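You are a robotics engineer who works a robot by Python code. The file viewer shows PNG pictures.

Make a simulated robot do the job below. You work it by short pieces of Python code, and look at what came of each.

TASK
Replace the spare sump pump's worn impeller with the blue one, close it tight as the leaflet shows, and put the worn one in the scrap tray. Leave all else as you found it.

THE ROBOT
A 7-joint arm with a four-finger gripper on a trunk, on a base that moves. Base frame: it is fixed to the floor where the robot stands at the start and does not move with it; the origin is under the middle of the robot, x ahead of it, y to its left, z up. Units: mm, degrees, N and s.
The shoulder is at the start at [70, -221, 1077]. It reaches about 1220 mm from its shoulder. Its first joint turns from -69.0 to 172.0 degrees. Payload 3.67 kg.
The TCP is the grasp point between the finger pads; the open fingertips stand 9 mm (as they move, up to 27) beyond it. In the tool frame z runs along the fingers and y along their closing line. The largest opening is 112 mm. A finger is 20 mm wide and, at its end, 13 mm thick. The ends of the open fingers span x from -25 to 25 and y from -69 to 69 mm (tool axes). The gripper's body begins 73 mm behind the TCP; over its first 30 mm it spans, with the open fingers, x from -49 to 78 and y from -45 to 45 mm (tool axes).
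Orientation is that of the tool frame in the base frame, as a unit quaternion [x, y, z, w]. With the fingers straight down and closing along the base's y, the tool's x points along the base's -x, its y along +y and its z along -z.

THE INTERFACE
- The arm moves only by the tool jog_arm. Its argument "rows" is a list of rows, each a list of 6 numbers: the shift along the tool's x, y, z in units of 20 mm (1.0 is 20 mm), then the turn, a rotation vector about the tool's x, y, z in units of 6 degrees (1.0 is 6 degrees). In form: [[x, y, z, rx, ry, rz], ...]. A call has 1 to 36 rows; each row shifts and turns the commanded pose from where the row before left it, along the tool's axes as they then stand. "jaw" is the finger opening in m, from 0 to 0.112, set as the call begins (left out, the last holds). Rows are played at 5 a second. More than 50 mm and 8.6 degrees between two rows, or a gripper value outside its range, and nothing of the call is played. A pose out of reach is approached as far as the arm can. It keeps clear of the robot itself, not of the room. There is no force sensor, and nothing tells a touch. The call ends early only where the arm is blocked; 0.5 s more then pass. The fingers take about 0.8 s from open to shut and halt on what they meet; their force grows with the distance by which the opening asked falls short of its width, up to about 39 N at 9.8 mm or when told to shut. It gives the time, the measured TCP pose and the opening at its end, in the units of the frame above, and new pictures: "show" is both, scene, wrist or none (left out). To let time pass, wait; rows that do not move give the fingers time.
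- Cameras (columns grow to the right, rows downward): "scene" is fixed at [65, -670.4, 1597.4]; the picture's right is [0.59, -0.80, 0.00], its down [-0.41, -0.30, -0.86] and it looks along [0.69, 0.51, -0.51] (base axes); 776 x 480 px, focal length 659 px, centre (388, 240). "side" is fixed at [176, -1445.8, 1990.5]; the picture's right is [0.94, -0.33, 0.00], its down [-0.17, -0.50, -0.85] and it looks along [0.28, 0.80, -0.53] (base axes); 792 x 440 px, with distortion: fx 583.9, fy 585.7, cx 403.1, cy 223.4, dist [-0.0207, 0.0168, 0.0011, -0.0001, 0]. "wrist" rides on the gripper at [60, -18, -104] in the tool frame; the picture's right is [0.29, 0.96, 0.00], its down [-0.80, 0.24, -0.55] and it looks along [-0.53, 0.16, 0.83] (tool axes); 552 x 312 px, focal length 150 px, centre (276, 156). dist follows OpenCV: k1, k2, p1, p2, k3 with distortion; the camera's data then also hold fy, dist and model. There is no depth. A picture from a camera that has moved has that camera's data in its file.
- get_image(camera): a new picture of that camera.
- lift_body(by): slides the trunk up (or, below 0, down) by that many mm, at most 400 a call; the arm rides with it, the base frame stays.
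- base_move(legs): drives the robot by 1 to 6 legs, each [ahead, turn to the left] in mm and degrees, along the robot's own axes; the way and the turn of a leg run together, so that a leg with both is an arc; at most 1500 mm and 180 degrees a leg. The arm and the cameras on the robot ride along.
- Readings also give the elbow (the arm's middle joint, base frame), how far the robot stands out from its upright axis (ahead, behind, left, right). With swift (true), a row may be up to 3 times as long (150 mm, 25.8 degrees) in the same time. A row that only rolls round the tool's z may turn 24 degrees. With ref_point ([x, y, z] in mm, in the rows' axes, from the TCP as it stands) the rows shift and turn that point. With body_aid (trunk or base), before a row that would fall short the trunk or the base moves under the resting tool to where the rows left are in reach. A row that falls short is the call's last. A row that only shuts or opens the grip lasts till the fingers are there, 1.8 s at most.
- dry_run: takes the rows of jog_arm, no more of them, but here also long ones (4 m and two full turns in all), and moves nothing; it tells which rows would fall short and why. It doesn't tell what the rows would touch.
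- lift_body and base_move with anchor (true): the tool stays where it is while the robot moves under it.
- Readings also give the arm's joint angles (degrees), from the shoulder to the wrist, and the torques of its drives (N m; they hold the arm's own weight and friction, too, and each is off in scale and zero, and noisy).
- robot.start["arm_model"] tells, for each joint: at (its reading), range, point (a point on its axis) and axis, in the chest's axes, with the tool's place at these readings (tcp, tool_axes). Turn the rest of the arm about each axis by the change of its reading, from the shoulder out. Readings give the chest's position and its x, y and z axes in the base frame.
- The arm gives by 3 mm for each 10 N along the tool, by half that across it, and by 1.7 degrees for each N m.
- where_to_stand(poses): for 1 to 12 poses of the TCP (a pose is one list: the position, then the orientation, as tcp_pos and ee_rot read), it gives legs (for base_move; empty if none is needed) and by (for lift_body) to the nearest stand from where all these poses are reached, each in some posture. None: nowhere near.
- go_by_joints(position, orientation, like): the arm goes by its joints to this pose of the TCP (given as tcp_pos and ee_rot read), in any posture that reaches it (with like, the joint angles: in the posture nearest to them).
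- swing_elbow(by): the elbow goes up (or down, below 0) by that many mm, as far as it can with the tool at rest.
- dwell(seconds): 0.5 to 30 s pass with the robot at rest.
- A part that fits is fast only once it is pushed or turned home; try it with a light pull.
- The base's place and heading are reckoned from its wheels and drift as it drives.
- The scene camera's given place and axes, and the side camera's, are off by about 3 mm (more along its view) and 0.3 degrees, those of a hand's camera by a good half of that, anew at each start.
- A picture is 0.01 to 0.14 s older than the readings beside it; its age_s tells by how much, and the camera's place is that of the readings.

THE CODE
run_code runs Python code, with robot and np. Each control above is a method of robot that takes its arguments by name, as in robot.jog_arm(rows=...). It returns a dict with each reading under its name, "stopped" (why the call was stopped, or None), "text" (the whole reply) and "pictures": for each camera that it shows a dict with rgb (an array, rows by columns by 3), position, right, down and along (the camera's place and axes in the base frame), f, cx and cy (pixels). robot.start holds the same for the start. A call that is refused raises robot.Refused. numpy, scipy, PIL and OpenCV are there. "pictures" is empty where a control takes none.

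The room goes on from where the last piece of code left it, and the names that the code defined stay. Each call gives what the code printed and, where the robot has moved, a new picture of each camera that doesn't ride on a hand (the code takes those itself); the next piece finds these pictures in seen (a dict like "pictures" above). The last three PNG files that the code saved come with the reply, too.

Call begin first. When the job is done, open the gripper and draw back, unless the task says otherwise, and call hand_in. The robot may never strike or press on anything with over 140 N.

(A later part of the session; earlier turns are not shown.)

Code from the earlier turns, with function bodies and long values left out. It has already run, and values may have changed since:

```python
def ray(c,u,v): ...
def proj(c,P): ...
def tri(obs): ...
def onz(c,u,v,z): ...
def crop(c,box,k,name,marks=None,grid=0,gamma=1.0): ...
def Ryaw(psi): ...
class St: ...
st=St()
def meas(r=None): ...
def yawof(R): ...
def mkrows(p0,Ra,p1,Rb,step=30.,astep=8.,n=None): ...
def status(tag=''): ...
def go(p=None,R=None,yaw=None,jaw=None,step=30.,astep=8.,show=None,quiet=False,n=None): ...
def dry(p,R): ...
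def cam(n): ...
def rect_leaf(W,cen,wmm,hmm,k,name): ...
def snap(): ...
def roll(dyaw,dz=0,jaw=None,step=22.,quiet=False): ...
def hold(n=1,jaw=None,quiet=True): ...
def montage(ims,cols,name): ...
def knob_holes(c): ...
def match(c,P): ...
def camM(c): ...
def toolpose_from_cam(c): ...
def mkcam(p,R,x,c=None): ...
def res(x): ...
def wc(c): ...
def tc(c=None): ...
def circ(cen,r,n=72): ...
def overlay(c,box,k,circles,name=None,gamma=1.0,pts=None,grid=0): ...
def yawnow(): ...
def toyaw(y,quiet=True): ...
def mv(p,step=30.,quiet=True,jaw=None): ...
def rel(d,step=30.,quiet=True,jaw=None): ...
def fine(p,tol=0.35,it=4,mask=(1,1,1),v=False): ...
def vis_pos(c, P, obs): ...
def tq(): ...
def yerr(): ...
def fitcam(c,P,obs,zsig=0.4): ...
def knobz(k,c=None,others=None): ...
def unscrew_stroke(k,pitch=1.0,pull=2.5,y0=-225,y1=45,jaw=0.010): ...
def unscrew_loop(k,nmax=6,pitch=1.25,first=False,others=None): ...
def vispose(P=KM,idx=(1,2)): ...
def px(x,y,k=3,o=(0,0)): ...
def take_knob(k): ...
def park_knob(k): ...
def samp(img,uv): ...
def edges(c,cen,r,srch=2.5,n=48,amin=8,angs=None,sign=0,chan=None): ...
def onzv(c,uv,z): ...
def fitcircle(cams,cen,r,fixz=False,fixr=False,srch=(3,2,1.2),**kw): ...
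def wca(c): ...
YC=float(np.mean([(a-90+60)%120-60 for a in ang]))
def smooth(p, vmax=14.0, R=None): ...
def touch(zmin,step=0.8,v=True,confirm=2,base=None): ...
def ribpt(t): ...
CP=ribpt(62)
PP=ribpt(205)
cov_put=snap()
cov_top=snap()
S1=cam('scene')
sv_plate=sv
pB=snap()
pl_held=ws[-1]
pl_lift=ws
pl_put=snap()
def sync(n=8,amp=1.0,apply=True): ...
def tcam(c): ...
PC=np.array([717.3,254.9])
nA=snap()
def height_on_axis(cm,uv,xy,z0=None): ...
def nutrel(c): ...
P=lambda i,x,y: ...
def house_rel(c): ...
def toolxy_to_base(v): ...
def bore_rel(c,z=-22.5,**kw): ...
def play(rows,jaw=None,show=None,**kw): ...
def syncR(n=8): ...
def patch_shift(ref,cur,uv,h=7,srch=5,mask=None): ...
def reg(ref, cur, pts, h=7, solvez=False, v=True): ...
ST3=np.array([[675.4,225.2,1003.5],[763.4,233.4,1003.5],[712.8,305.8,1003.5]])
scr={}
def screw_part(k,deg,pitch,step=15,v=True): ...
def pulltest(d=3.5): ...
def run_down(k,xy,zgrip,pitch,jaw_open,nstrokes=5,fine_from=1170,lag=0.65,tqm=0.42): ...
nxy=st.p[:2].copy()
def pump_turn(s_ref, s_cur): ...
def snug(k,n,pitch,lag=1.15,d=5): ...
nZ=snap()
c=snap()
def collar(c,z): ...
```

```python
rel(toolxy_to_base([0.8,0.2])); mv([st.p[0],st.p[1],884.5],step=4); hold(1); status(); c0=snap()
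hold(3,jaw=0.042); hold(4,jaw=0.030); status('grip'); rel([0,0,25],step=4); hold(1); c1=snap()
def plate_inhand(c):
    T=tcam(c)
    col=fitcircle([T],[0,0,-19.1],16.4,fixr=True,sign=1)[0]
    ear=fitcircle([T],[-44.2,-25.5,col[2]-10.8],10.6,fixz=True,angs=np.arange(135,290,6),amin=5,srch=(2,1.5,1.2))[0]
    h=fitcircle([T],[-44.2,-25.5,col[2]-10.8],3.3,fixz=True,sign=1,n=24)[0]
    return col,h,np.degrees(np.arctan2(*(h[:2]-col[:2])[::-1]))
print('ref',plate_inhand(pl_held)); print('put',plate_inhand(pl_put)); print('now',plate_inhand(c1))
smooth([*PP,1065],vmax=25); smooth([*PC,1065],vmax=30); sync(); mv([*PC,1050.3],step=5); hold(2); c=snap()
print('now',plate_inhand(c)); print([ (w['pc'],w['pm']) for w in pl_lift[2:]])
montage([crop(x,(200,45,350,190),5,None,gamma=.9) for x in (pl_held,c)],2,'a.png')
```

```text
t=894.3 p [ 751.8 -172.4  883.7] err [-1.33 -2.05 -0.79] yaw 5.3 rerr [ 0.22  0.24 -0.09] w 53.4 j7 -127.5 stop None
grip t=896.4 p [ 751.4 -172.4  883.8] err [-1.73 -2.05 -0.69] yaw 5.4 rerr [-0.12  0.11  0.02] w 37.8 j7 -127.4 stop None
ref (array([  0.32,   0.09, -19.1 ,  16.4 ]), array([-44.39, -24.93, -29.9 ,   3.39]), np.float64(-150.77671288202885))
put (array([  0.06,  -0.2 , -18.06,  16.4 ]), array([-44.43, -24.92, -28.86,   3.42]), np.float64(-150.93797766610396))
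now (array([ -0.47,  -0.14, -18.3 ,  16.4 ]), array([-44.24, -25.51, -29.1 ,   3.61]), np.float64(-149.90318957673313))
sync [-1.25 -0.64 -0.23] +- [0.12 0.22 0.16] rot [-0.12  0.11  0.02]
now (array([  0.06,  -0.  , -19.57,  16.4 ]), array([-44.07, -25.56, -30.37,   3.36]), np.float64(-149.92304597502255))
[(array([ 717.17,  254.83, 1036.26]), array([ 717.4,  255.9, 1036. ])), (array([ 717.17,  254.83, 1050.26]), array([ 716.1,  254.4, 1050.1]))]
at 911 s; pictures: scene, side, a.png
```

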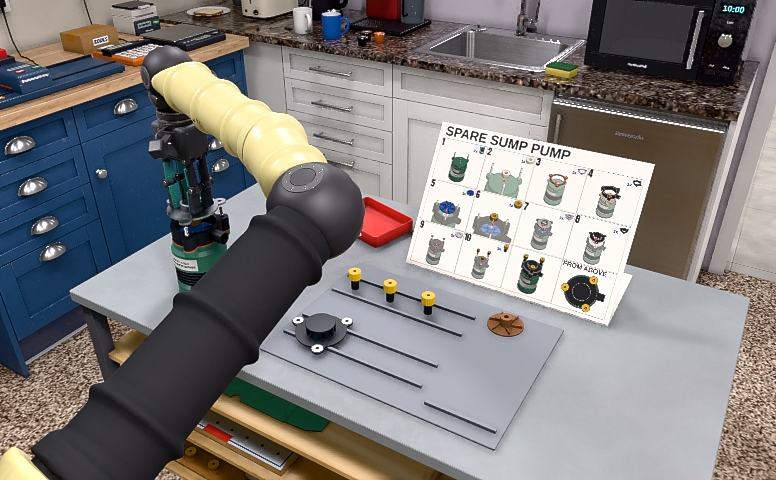

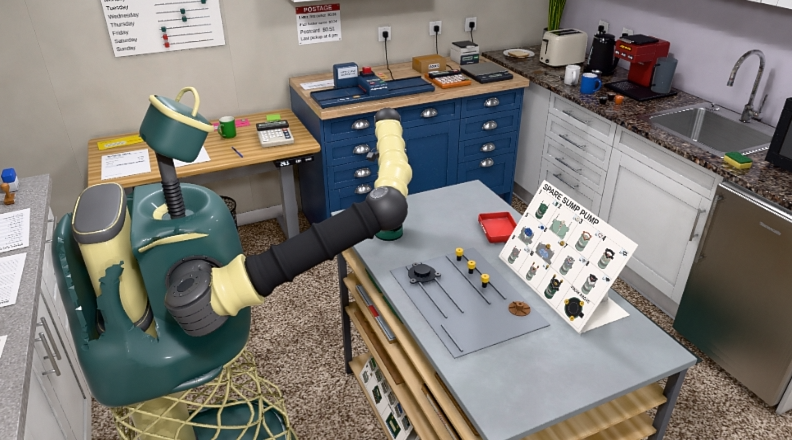

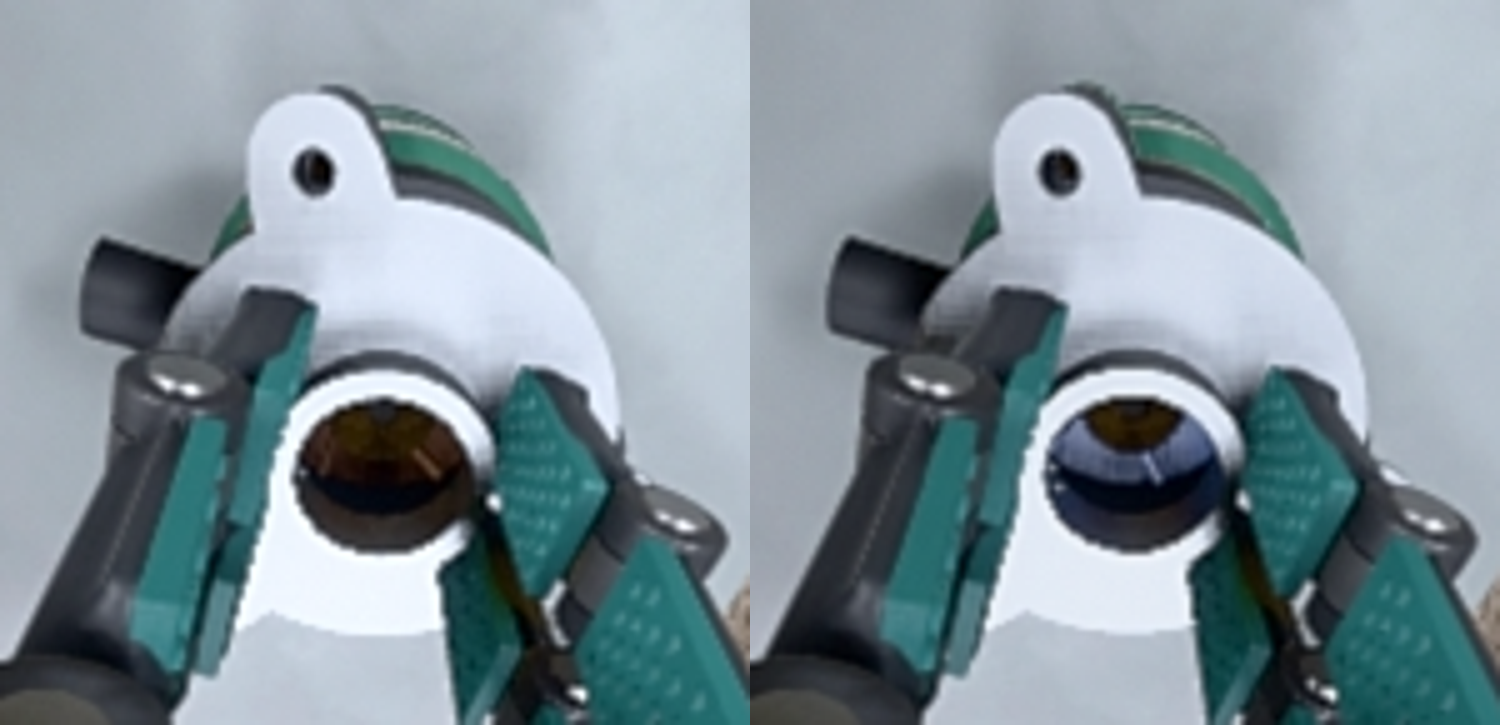

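```python
roll(4.85-yawnow(),quiet=True); mv([*PC,1040.5],step=3); hold(2); c=snap(); s_=cam('scene')
ok=touch(1030,step=0.8,base=0); status(); c2=snap(); s2=cam('scene')
montage([crop(x,(235,55,315,135),6,None,gamma=.9) for x in (c,c2,pl_lift[1])]+[crop(x,(160,180,240,260),6,None,gamma=.6) for x in (s_,s2)],3,'a.png')
```

```text
1039.7:-0.4 1038.9:-0.3 1038.1:+0.1 1037.3:+0.4 1036.5:+0.8 1035.7:+1.3 1034.9:-0.9 1034.1:+1.5 1033.3:+0.1 1032.5:-0.4 1031.7:-0.2 1030.9:+0.2 1030.1:+0.1
 t=920.1 p [ 716.8  255.8 1030.2] err [-0.48  0.89  0.14] yaw 4.9 rerr [0.   0.   0.08] w 37.8 j7 -108.6 stop None
at 920 s; pictures: scene, side, a.png
```

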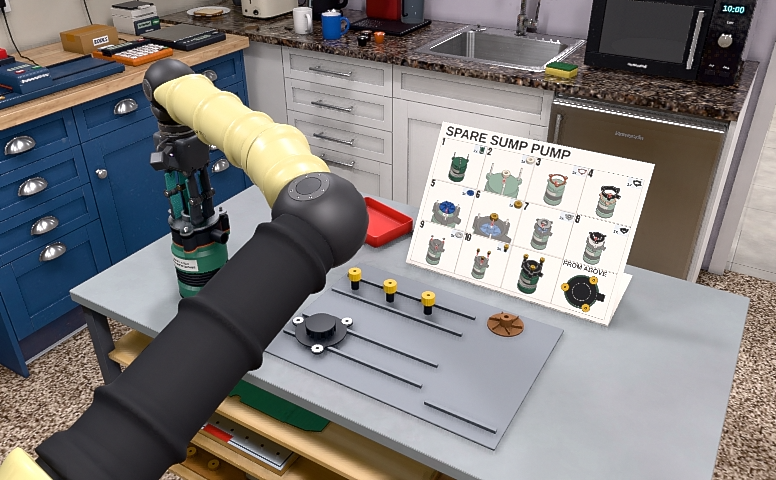

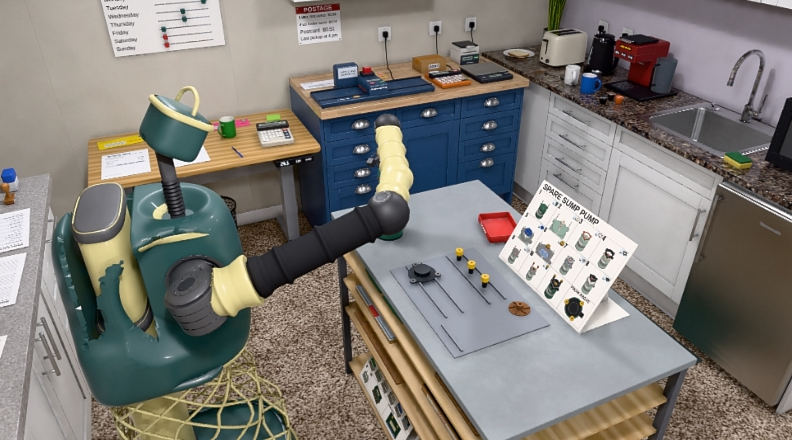

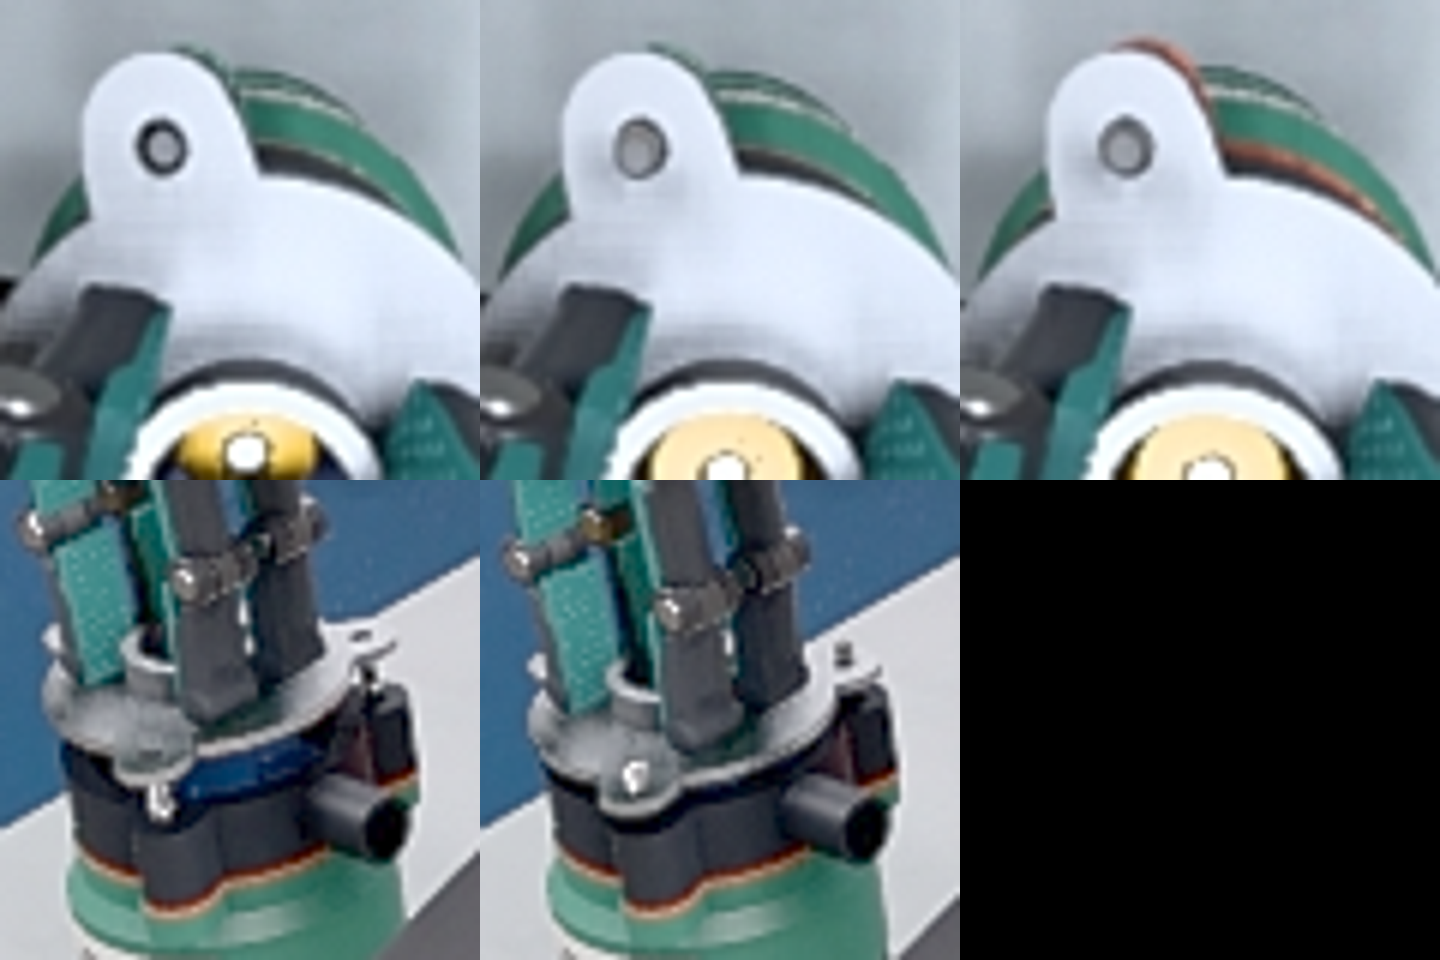

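```python
ok=touch(1016,step=0.8,base=0,confirm=3); status(); c2=snap(); s2=cam('scene')
print(plate_inhand(c2))
montage([crop(x,(225,55,325,155),5,None,gamma=.9) for x in (c2,pB)]+[crop(s2,(150,170,250,270),5,None,gamma=.6)],3,'a.png')
```

```text
1029.3:-0.1 1028.5:+0.7F 1027.7:-1.2 1026.9:-1.5 1026.1:+0.8 1025.3:-0.4 1024.5:+0.4F 1023.7:+0.5 1022.9:-0.5 1022.1:-0.4 1021.3:+0.2 1020.5:+1.7 1019.7:+2.5F 1018.9:+3.3F
 t=926.6 p [ 716.4  255.4 1022.2] err [-0.88  0.49  3.34] yaw 4.9 rerr [0.   0.   0.08] w 37.8 j7 -108.5 stop None
(array([  0.23,   0.09, -19.93,  16.4 ]), array([-43.68, -25.73, -30.73,   3.83]), np.float64(-149.5516284587311))
at 927 s; pictures: scene, side, a.png
```

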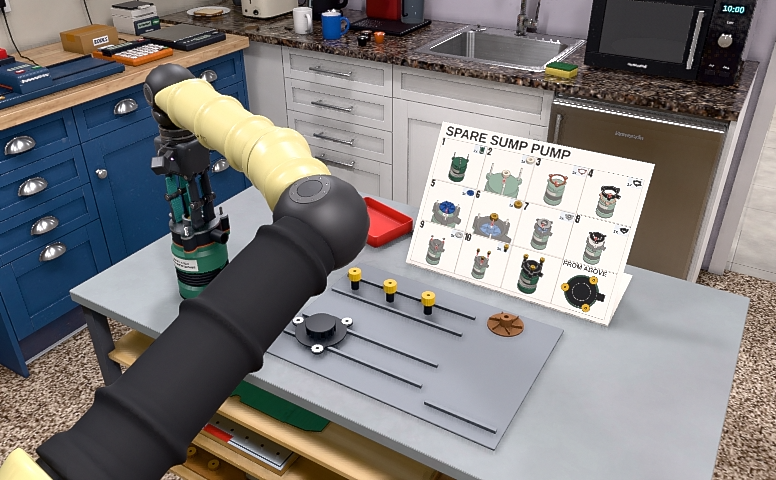

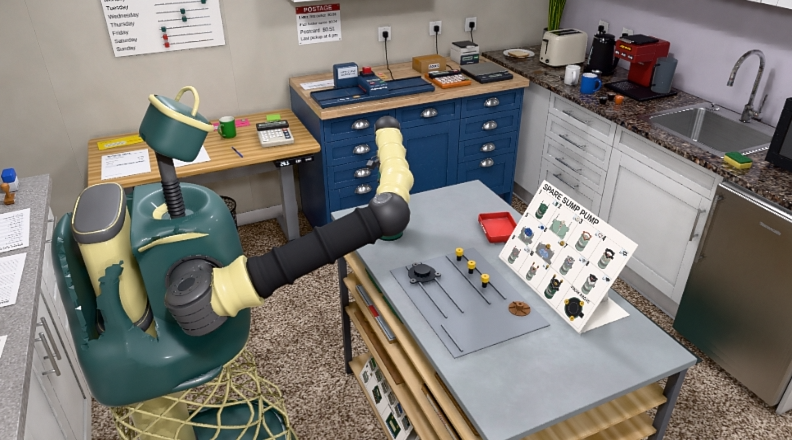

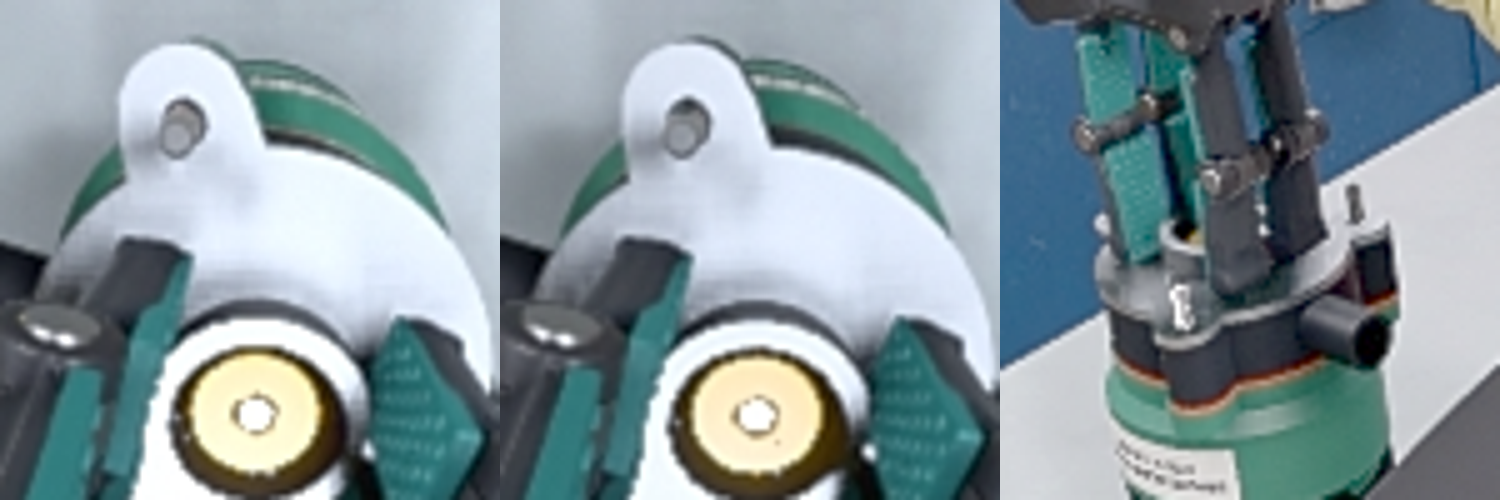

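```python
rel([0,0,2.3]); hold(3,jaw=0.036); hold(3,jaw=0.044); hold(3,jaw=0.054); rel([0,0,19],step=5); hold(4,jaw=0.112)
sv=[]
for y in (YC-120,YC-60,YC):
    toyaw(y); mv([*PC,1040]); hold(1); sv.append(snap())
S2=cam('scene')
for nm,S in (('before',sv_plate[:3]),('now',sv)):
    cams=[wca(c) for c in S]
    a=fitcircle(cams,np.r_[PC,1001],16.4,fixr=True,sign=1)[0]; b=fitcircle(cams,np.r_[PC,995],12.6,fixr=True,chan=[1,0,-1],sign=-1)[0]
    print(nm,'collar',a,'nut',b,'diff',a-b)
montage([crop(x,(160,195,240,260),9,None,gamma=.7) for x in (S1,S2)],2,'a.png')
mv([*PC,1070]); smooth([*CP,1050],vmax=35); mv([*CP,940]); sync(); mv(cov_top['pc'],step=8); hold(2); c=snap()
def cap(c,z): return fitcircle([tcam(c)],[0,0,z],26.5,fixr=True,fixz=True,amin=4)[0]
def washers(c,z):
    o=[]
    for a in (210,330,90):
        p=[51*np.cos(np.radians(a)),51*np.sin(np.radians(a)),z]
        o.append(fitcircle([tcam(c)],p,9.7,fixr=True,fixz=True,sign=-1,n=32)[0][:2])
    return np.array(o)
zz=-12.6-30
print('cap then',cap(cov_top,zz),'now',cap(c,zz)); print(washers(cov_top,zz-15.8),washers(c,zz-15.8))
montage([crop(x,(200,50,350,180),5,None,gamma=.7) for x in (cov_top,c)],2,'b.png')
```

```text
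before collar [ 716.87  255.2  1003.01   16.4 ] nut [716.89 255.15 996.08  12.76] diff [-0.02  0.06  6.93  3.64]
now collar [ 717.26  255.49 1003.36   16.39] nut [717.39 255.56 996.44  12.6 ] diff [-0.13 -0.07  6.92  3.79]
sync [0.56 0.55 0.01] +- [0.28 0.31 0.27] rot [ 0.22 -0.1  -0.21]
cap then [ -1.55  -0.47 -42.6   26.5 ] now [ -0.32   0.15 -42.6   26.5 ]
[[-45.67 -24.59]
 [ 41.8  -25.68]
 [ -0.53  50.74]] [[-44.35 -24.22]
 [ 43.24 -25.08]
 [  0.34  51.08]]
at 949 s; pictures: scene, side, a.png, b.png
```

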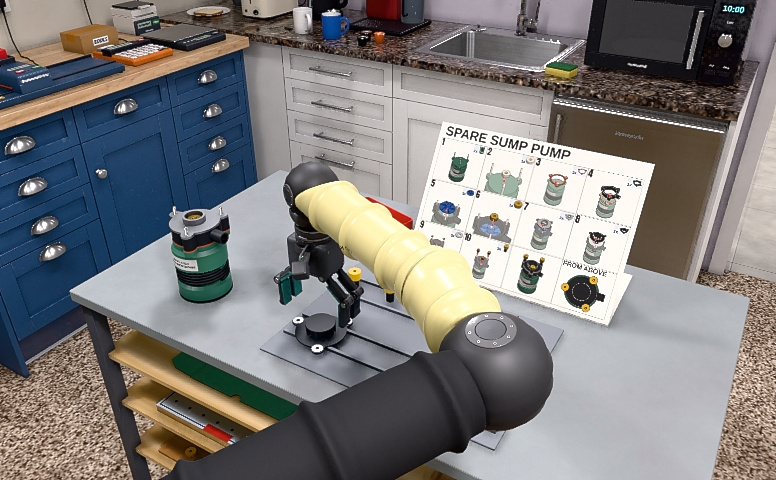

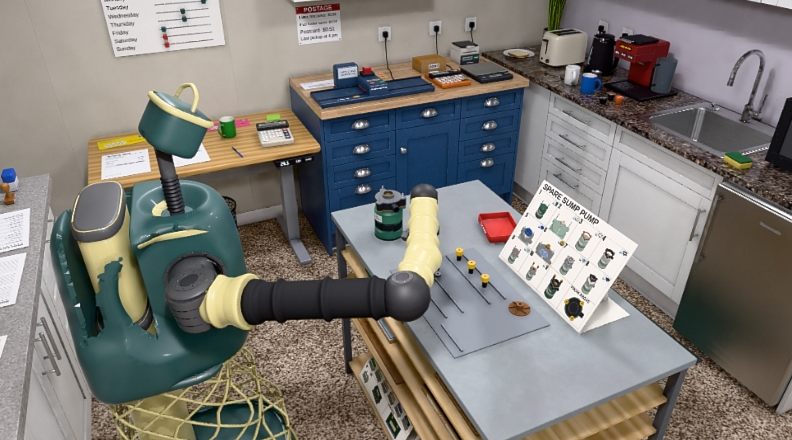

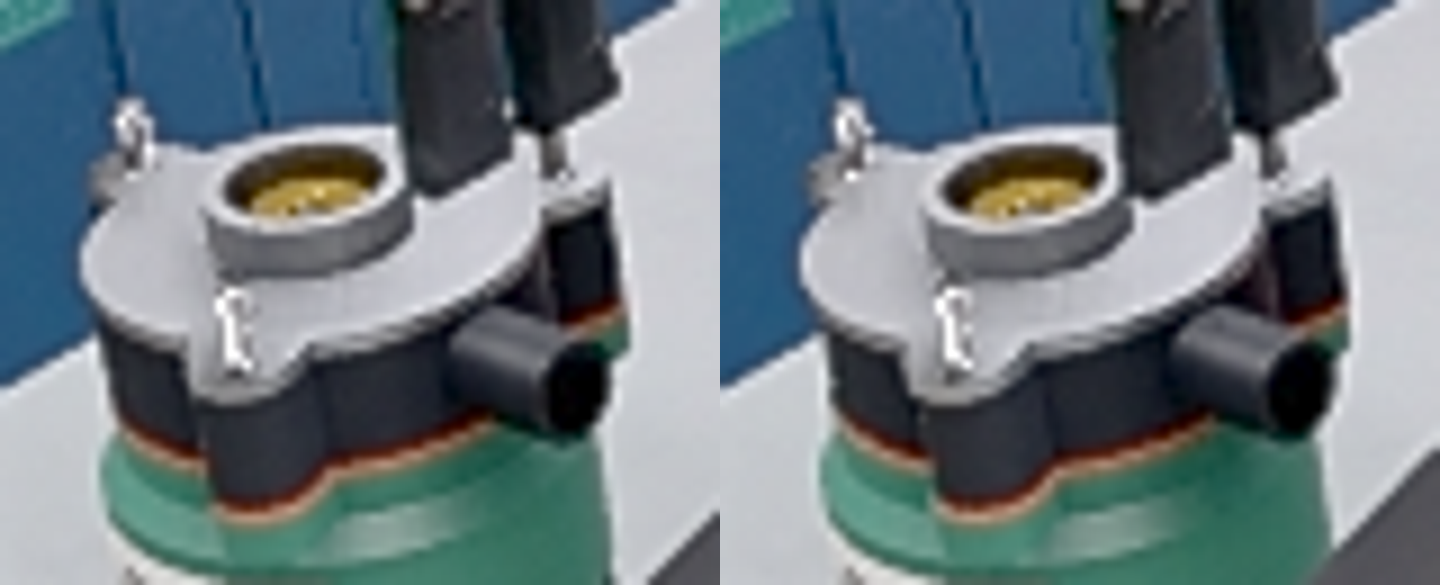

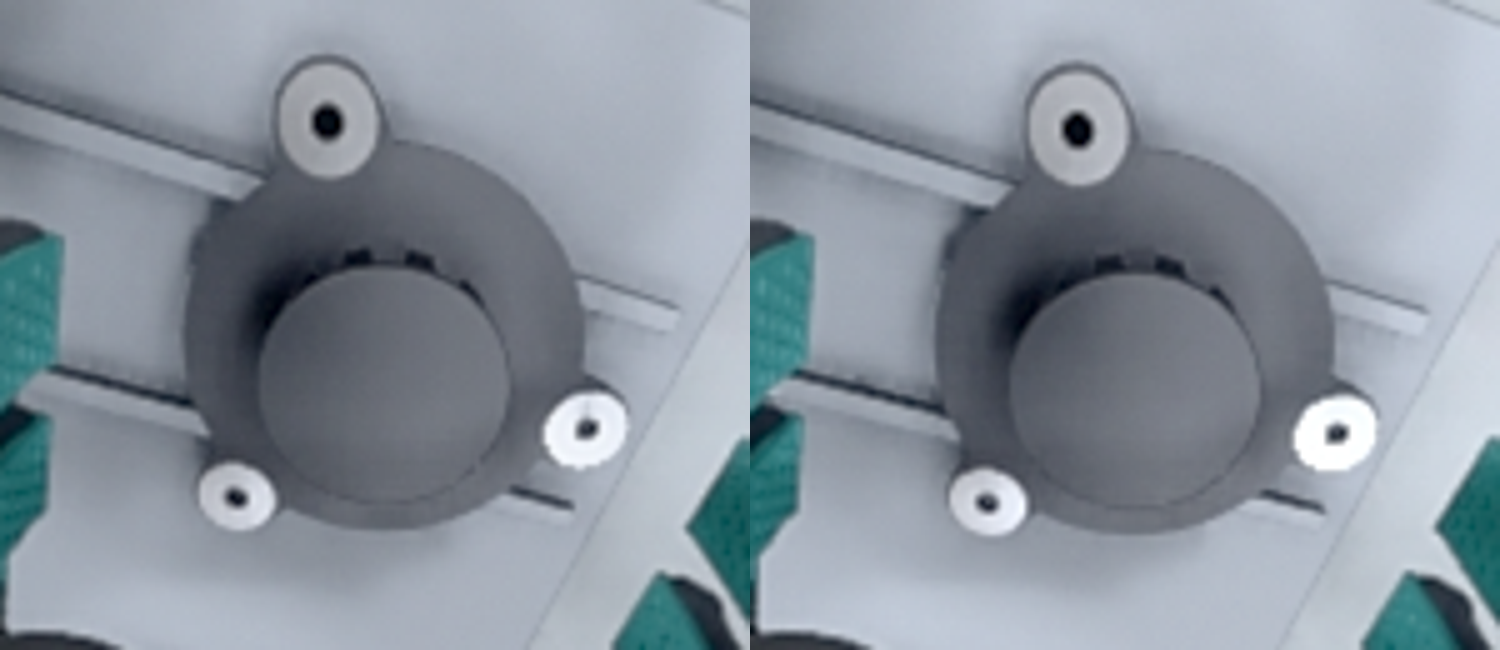

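```python
rel(toolxy_to_base([-0.3,0.1])); hold(5,jaw=0.061); mv([st.p[0],st.p[1],884.6],step=4); hold(1); status(); c0=snap()
hold(3,jaw=0.054); hold(4,jaw=0.044); status('grip'); rel([0,0,20],step=3); hold(1); c1=snap()
def cover_inhand(c,zc):
    T=tcam(c)
    k=fitcircle([T],[0,0,zc],26.5,fixr=True,amin=4,angs=np.r_[np.arange(130,240,5),np.arange(-40,40,5)])[0]
    w=fitcircle([T],[-44.2,-25,k[2]-15.8],9.7,fixr=True,fixz=True,sign=-1,n=32)[0]
    e=fitcircle([T],[-44.2,-25,k[2]-17.8],10.9,fixz=True,sign=1,angs=np.arange(130,290,6),srch=(1.5,1.2))[0]
    return k[:3],'washer',w[:2],'ear',e,np.degrees(np.arctan2(*(e[:2]-k[:2])[::-1]))
print('put',cover_inhand(cov_put,-12.6)); print('now',cover_inhand(c1,-15))
smooth([*CP,1075],vmax=16); smooth([*PC,1075],vmax=16); sync(); mv([*PC,1058.5],step=3); hold(2); c=snap()
print('now',cover_inhand(c,-15))
montage([crop(x,(200,45,350,190),5,None,gamma=.8) for x in (c1,c)],2,'a.png')
```

```text
t=953.1 p [737.2 -29.4 884.5] err [-0.64 -1.16 -0.07] yaw 5.5 rerr [ 0.35 -0.1   0.14] w 60.5 j7 -116.8 stop None
grip t=955.3 p [738.5 -28.5 885. ] err [ 0.66 -0.26  0.43] yaw 5.4 rerr [ 0.13 -0.22  0.02] w 52.1 j7 -116.7 stop None
put (array([ -0.07,  -0.63, -11.82]), 'washer', array([-44.15, -24.78]), 'ear', array([-44.43, -25.15, -29.62,  10.76]), np.float64(-151.07611285775786))
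now (array([  1.01,  -0.1 , -15.57]), 'washer', array([-43.21, -24.86]), 'ear', array([-43.56, -25.06, -33.37,  10.82]), np.float64(-150.75295605560814))
sync [ 0.31 -0.96  0.47] +- [0.12 0.11 0.29] rot [-0.08 -0.35  0.02]
now (array([  0.3 ,  -0.32, -13.12]), 'washer', array([-43.57, -24.77]), 'ear', array([-44.08, -25.06, -30.92,  10.42]), np.float64(-150.85467838897634))
at 972 s; pictures: scene, side, a.png
```

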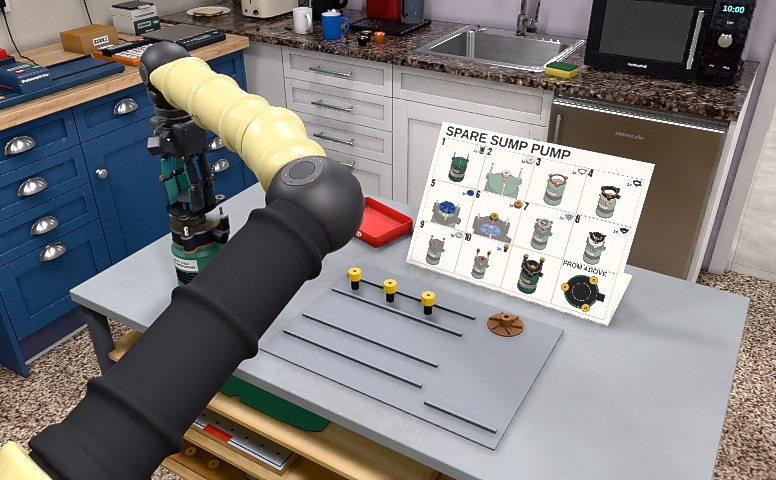

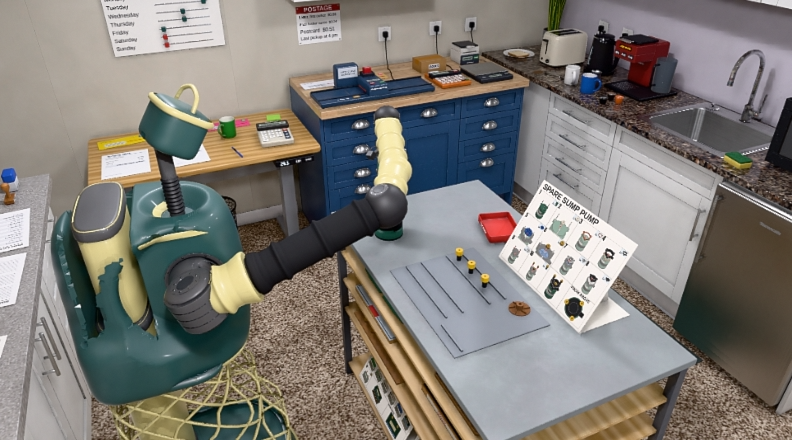

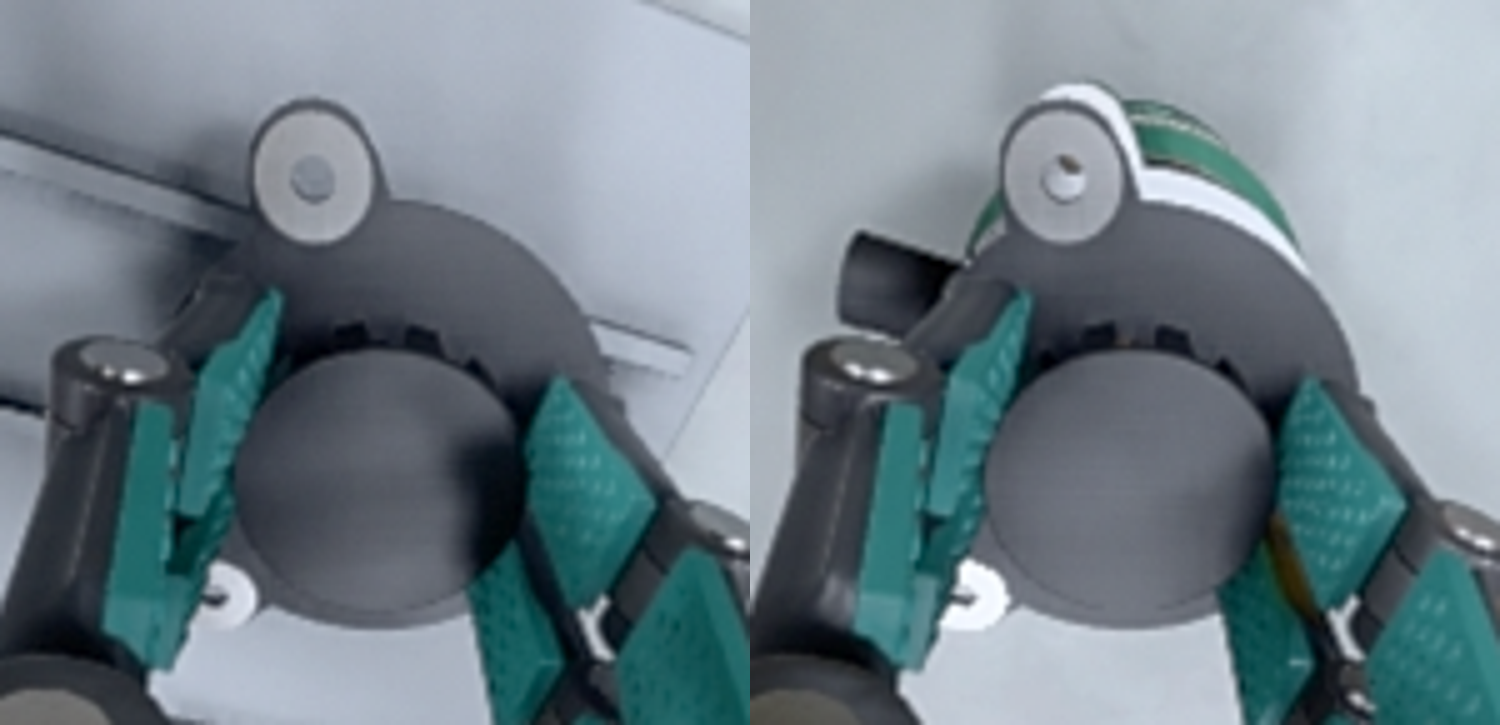

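```python
roll(5.65-yawnow(),quiet=True); mv([PC[0]-0.3,PC[1]+0.1,1042],step=2); hold(2); c=snap(); s_=cam('scene')
T=tcam(c); tip=[-44.2,-25.0,1003.5-1042]
print('stud tip',fitcircle([T],tip,2.2,fixz=True,sign=-1,n=24,srch=(1.5,1.2))[0], 'washer hole',fitcircle([T],[-43.5,-24.8,-30.5],3.2,fixz=True,sign=1,n=24,srch=(1.5,1.2))[0])
montage([overlay(T,(240,55,290,105),12,[([-43.8,-25,-38.5],2.2,0)],gamma=.9),crop(s_,(160,180,235,255),8,None,gamma=.6)],2,'a.png')
```

```text
stud tip [-44.66 -24.49 -38.5    2.75] washer hole [-43.32 -24.95 -30.5    3.56]
at 975 s; pictures: scene, side, a.png
```

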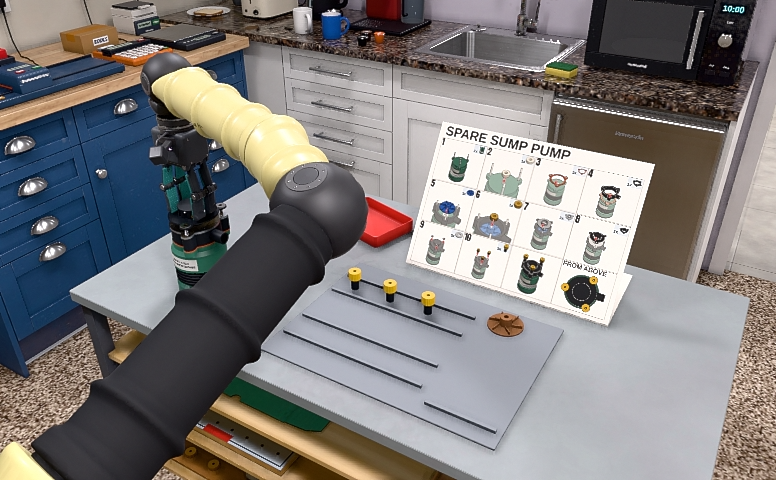

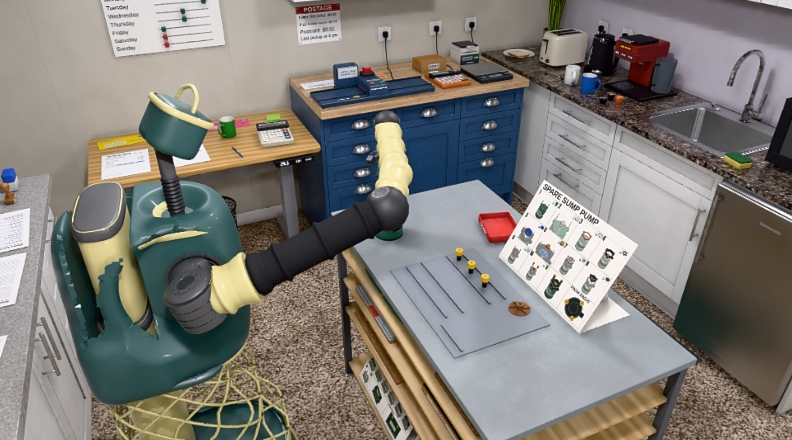

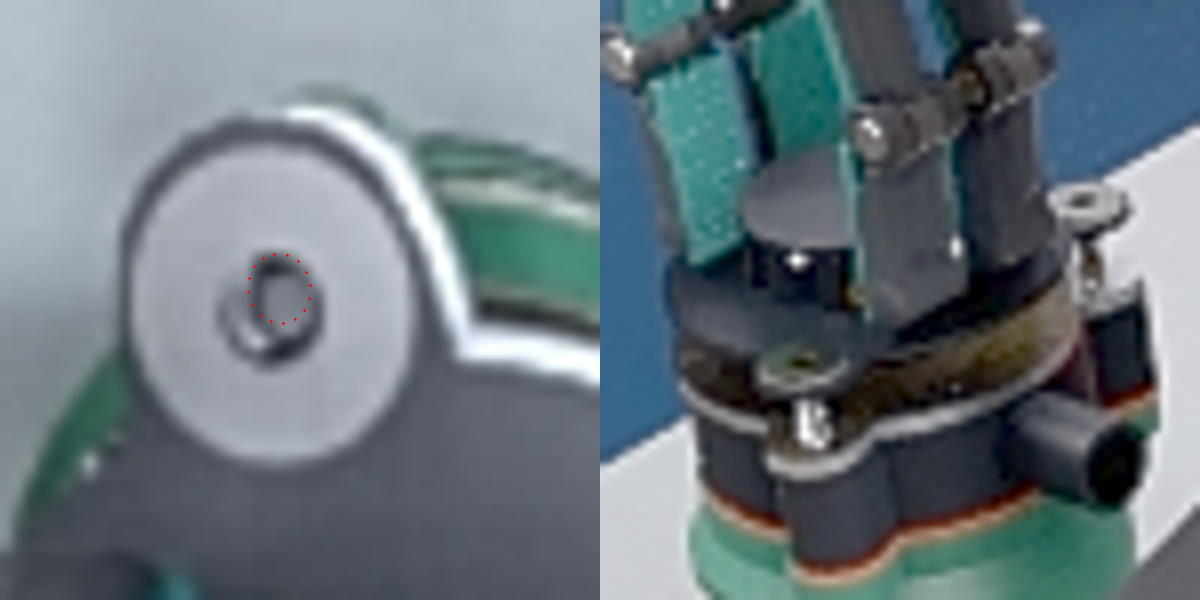

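```python
rel([0.3,0.1,0])
ok=touch(1036.3,step=0.7,base=0,confirm=3); ca=snap(); sa=cam('scene')
if not ok: ok=touch(1033.4,step=0.7,base=0,confirm=3)
cb=snap(); sb=cam('scene')
if not ok: ok=touch(1030.5,step=0.7,base=0,confirm=3)
cc=snap(); sc_=cam('scene'); status()
montage([crop(x,(215,55,335,175),4,None,gamma=.9) for x in (ca,cb,cc)]+[crop(x,(160,180,240,260),6,None,gamma=.6) for x in (sa,sb,sc_)],3,'a.png')
```

```text
1041.2:-0.8 1040.5:-0.0F 1039.8:-1.2 1039.1:+0.2 1038.4:+0.4 1037.7:-0.3 1037.0:+0.4F 1036.3:+1.1F
1035.6:-0.4 1034.9:+0.3F 1034.2:-1.2 1033.5:-0.7F
1032.8:+1.5 1032.1:+2.0F 1031.4:-0.5 1030.7:+0.2F
 t=982.8 p [ 716.9  255.1 1030.9] err [-0.45  0.    0.15] yaw 5.7 rerr [ 0.13 -0.22  0.08] w 52.1 j7 -109.5 stop None
at 983 s; pictures: scene, side, a.png
```

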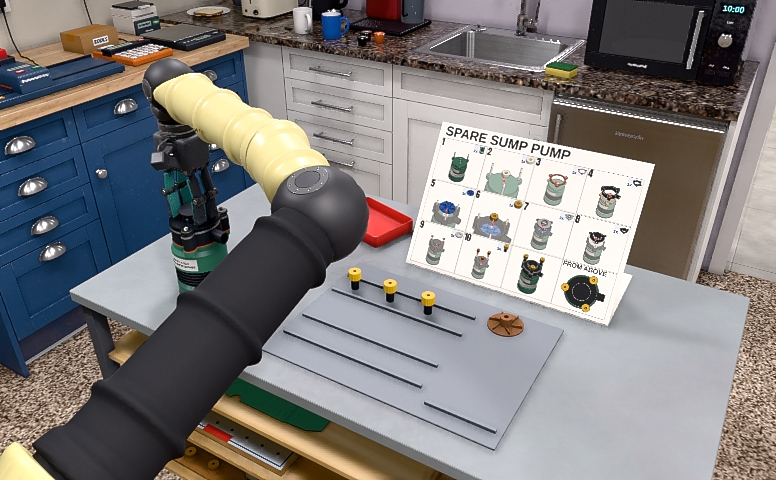

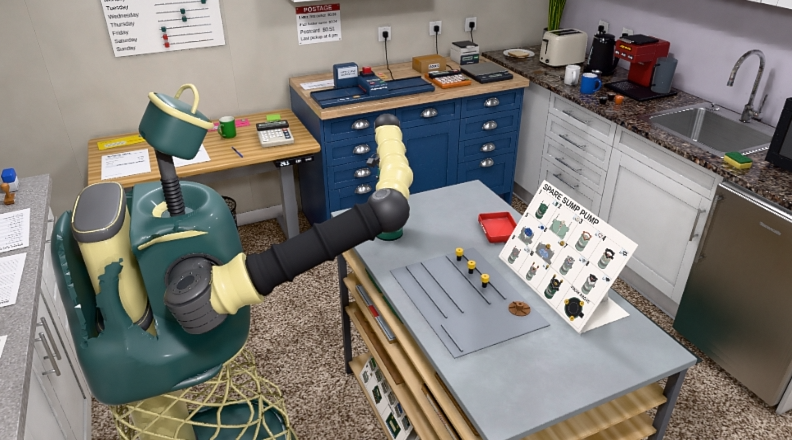

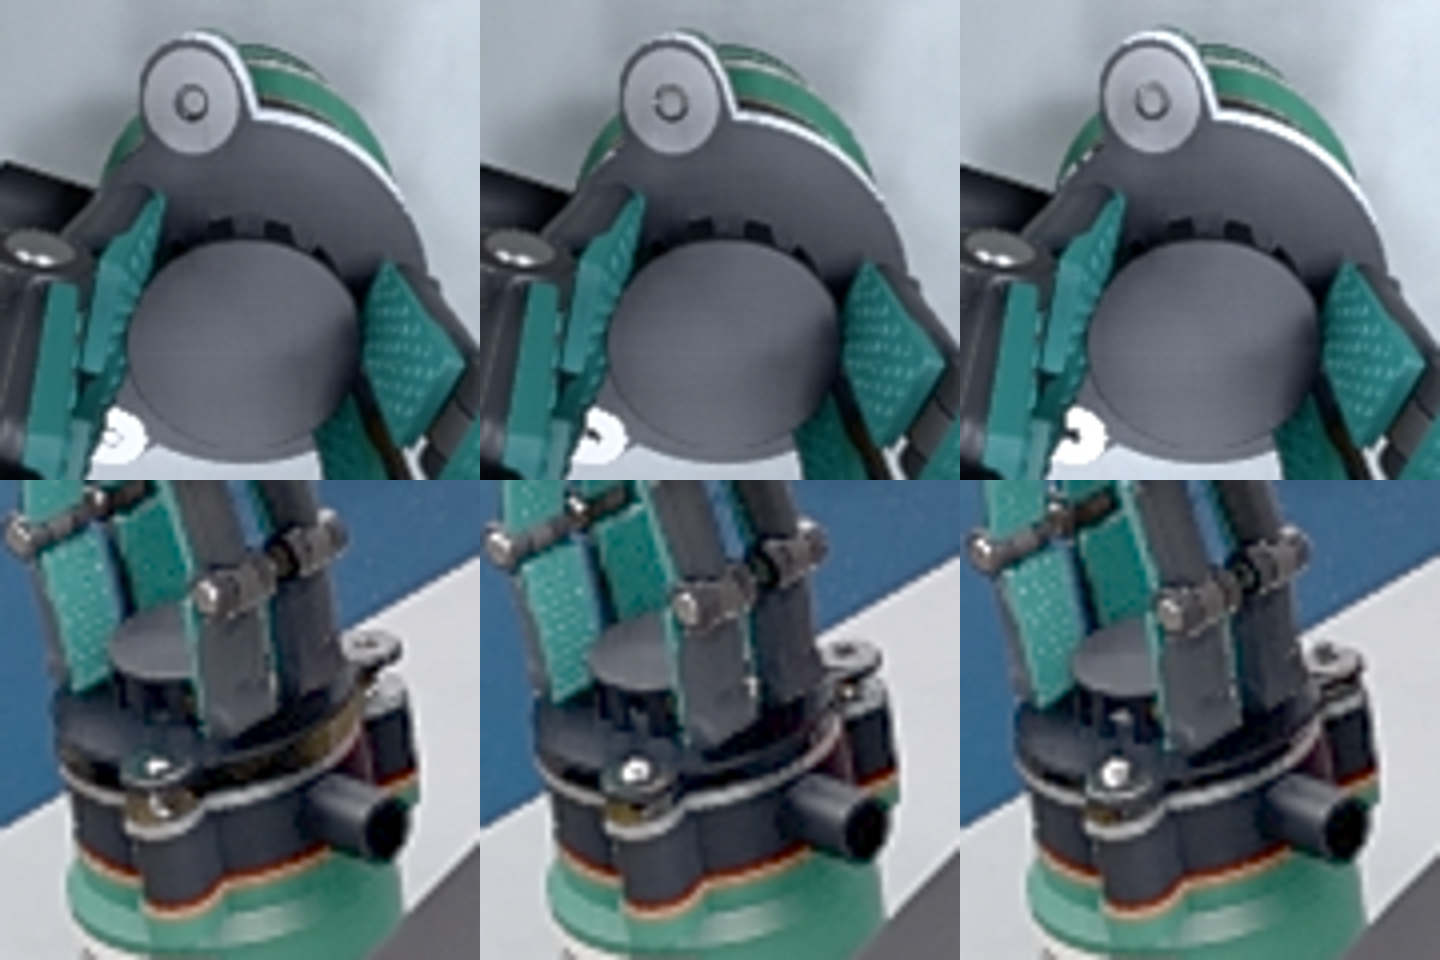

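```python
ok=touch(1020,step=0.8,base=0,confirm=3); status(); z=meas()[0][2]
rel([0,0,z-0.6-st.p[2]]); hold(3,jaw=0.050); hold(3,jaw=0.056); hold(2,jaw=0.060); rel([0,0,20],step=4); hold(4,jaw=0.112)
sv=[]
for y in (15,-105,-225):
    toyaw(y); mv([*PC,1045]); hold(1); sv.append(snap())
toyaw(15); S3=cam('scene')
cams=[wca(c) for c in sv]
print('cap',fitcircle(cams,np.r_[PC,1011],26.5,amin=4))
for k in range(3): print('washer',k,fitcircle(cams,np.r_[ST3[k,:2],995.6],9.8))
montage([crop(c,(210,55,350,180),4,None,gamma=.8) for c in sv],3,'a.png')
crop(S3,(160,195,240,260),12,'b.png',gamma=.6);
```

```text
1029.9:+0.6 1029.1:-1.1 1028.3:-0.3F 1027.5:-0.1 1026.7:-0.8 1025.9:-0.2F 1025.1:+0.4F 1024.3:+1.2F
 t=986.6 p [ 716.8  254.3 1025.5] err [-0.55 -0.8   1.15] yaw 5.7 rerr [ 0.23 -0.1   0.08] w 52.1 j7 -109.4 stop None
cap (array([ 718.32,  254.7 , 1010.92,   26.83]), np.float64(0.3032447305118282), 137)
washer 0 (array([676.07, 225.92, 994.21,   9.78]), np.float64(0.3615129978452982), 142)
washer 1 (array([764.5 , 233.29, 995.05,   9.77]), np.float64(0.28797425461500037), 138)
washer 2 (array([713.87, 306.03, 994.29,   9.75]), np.float64(0.36772509393646136), 138)
at 1001 s; pictures: scene, side, a.png, b.png
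```

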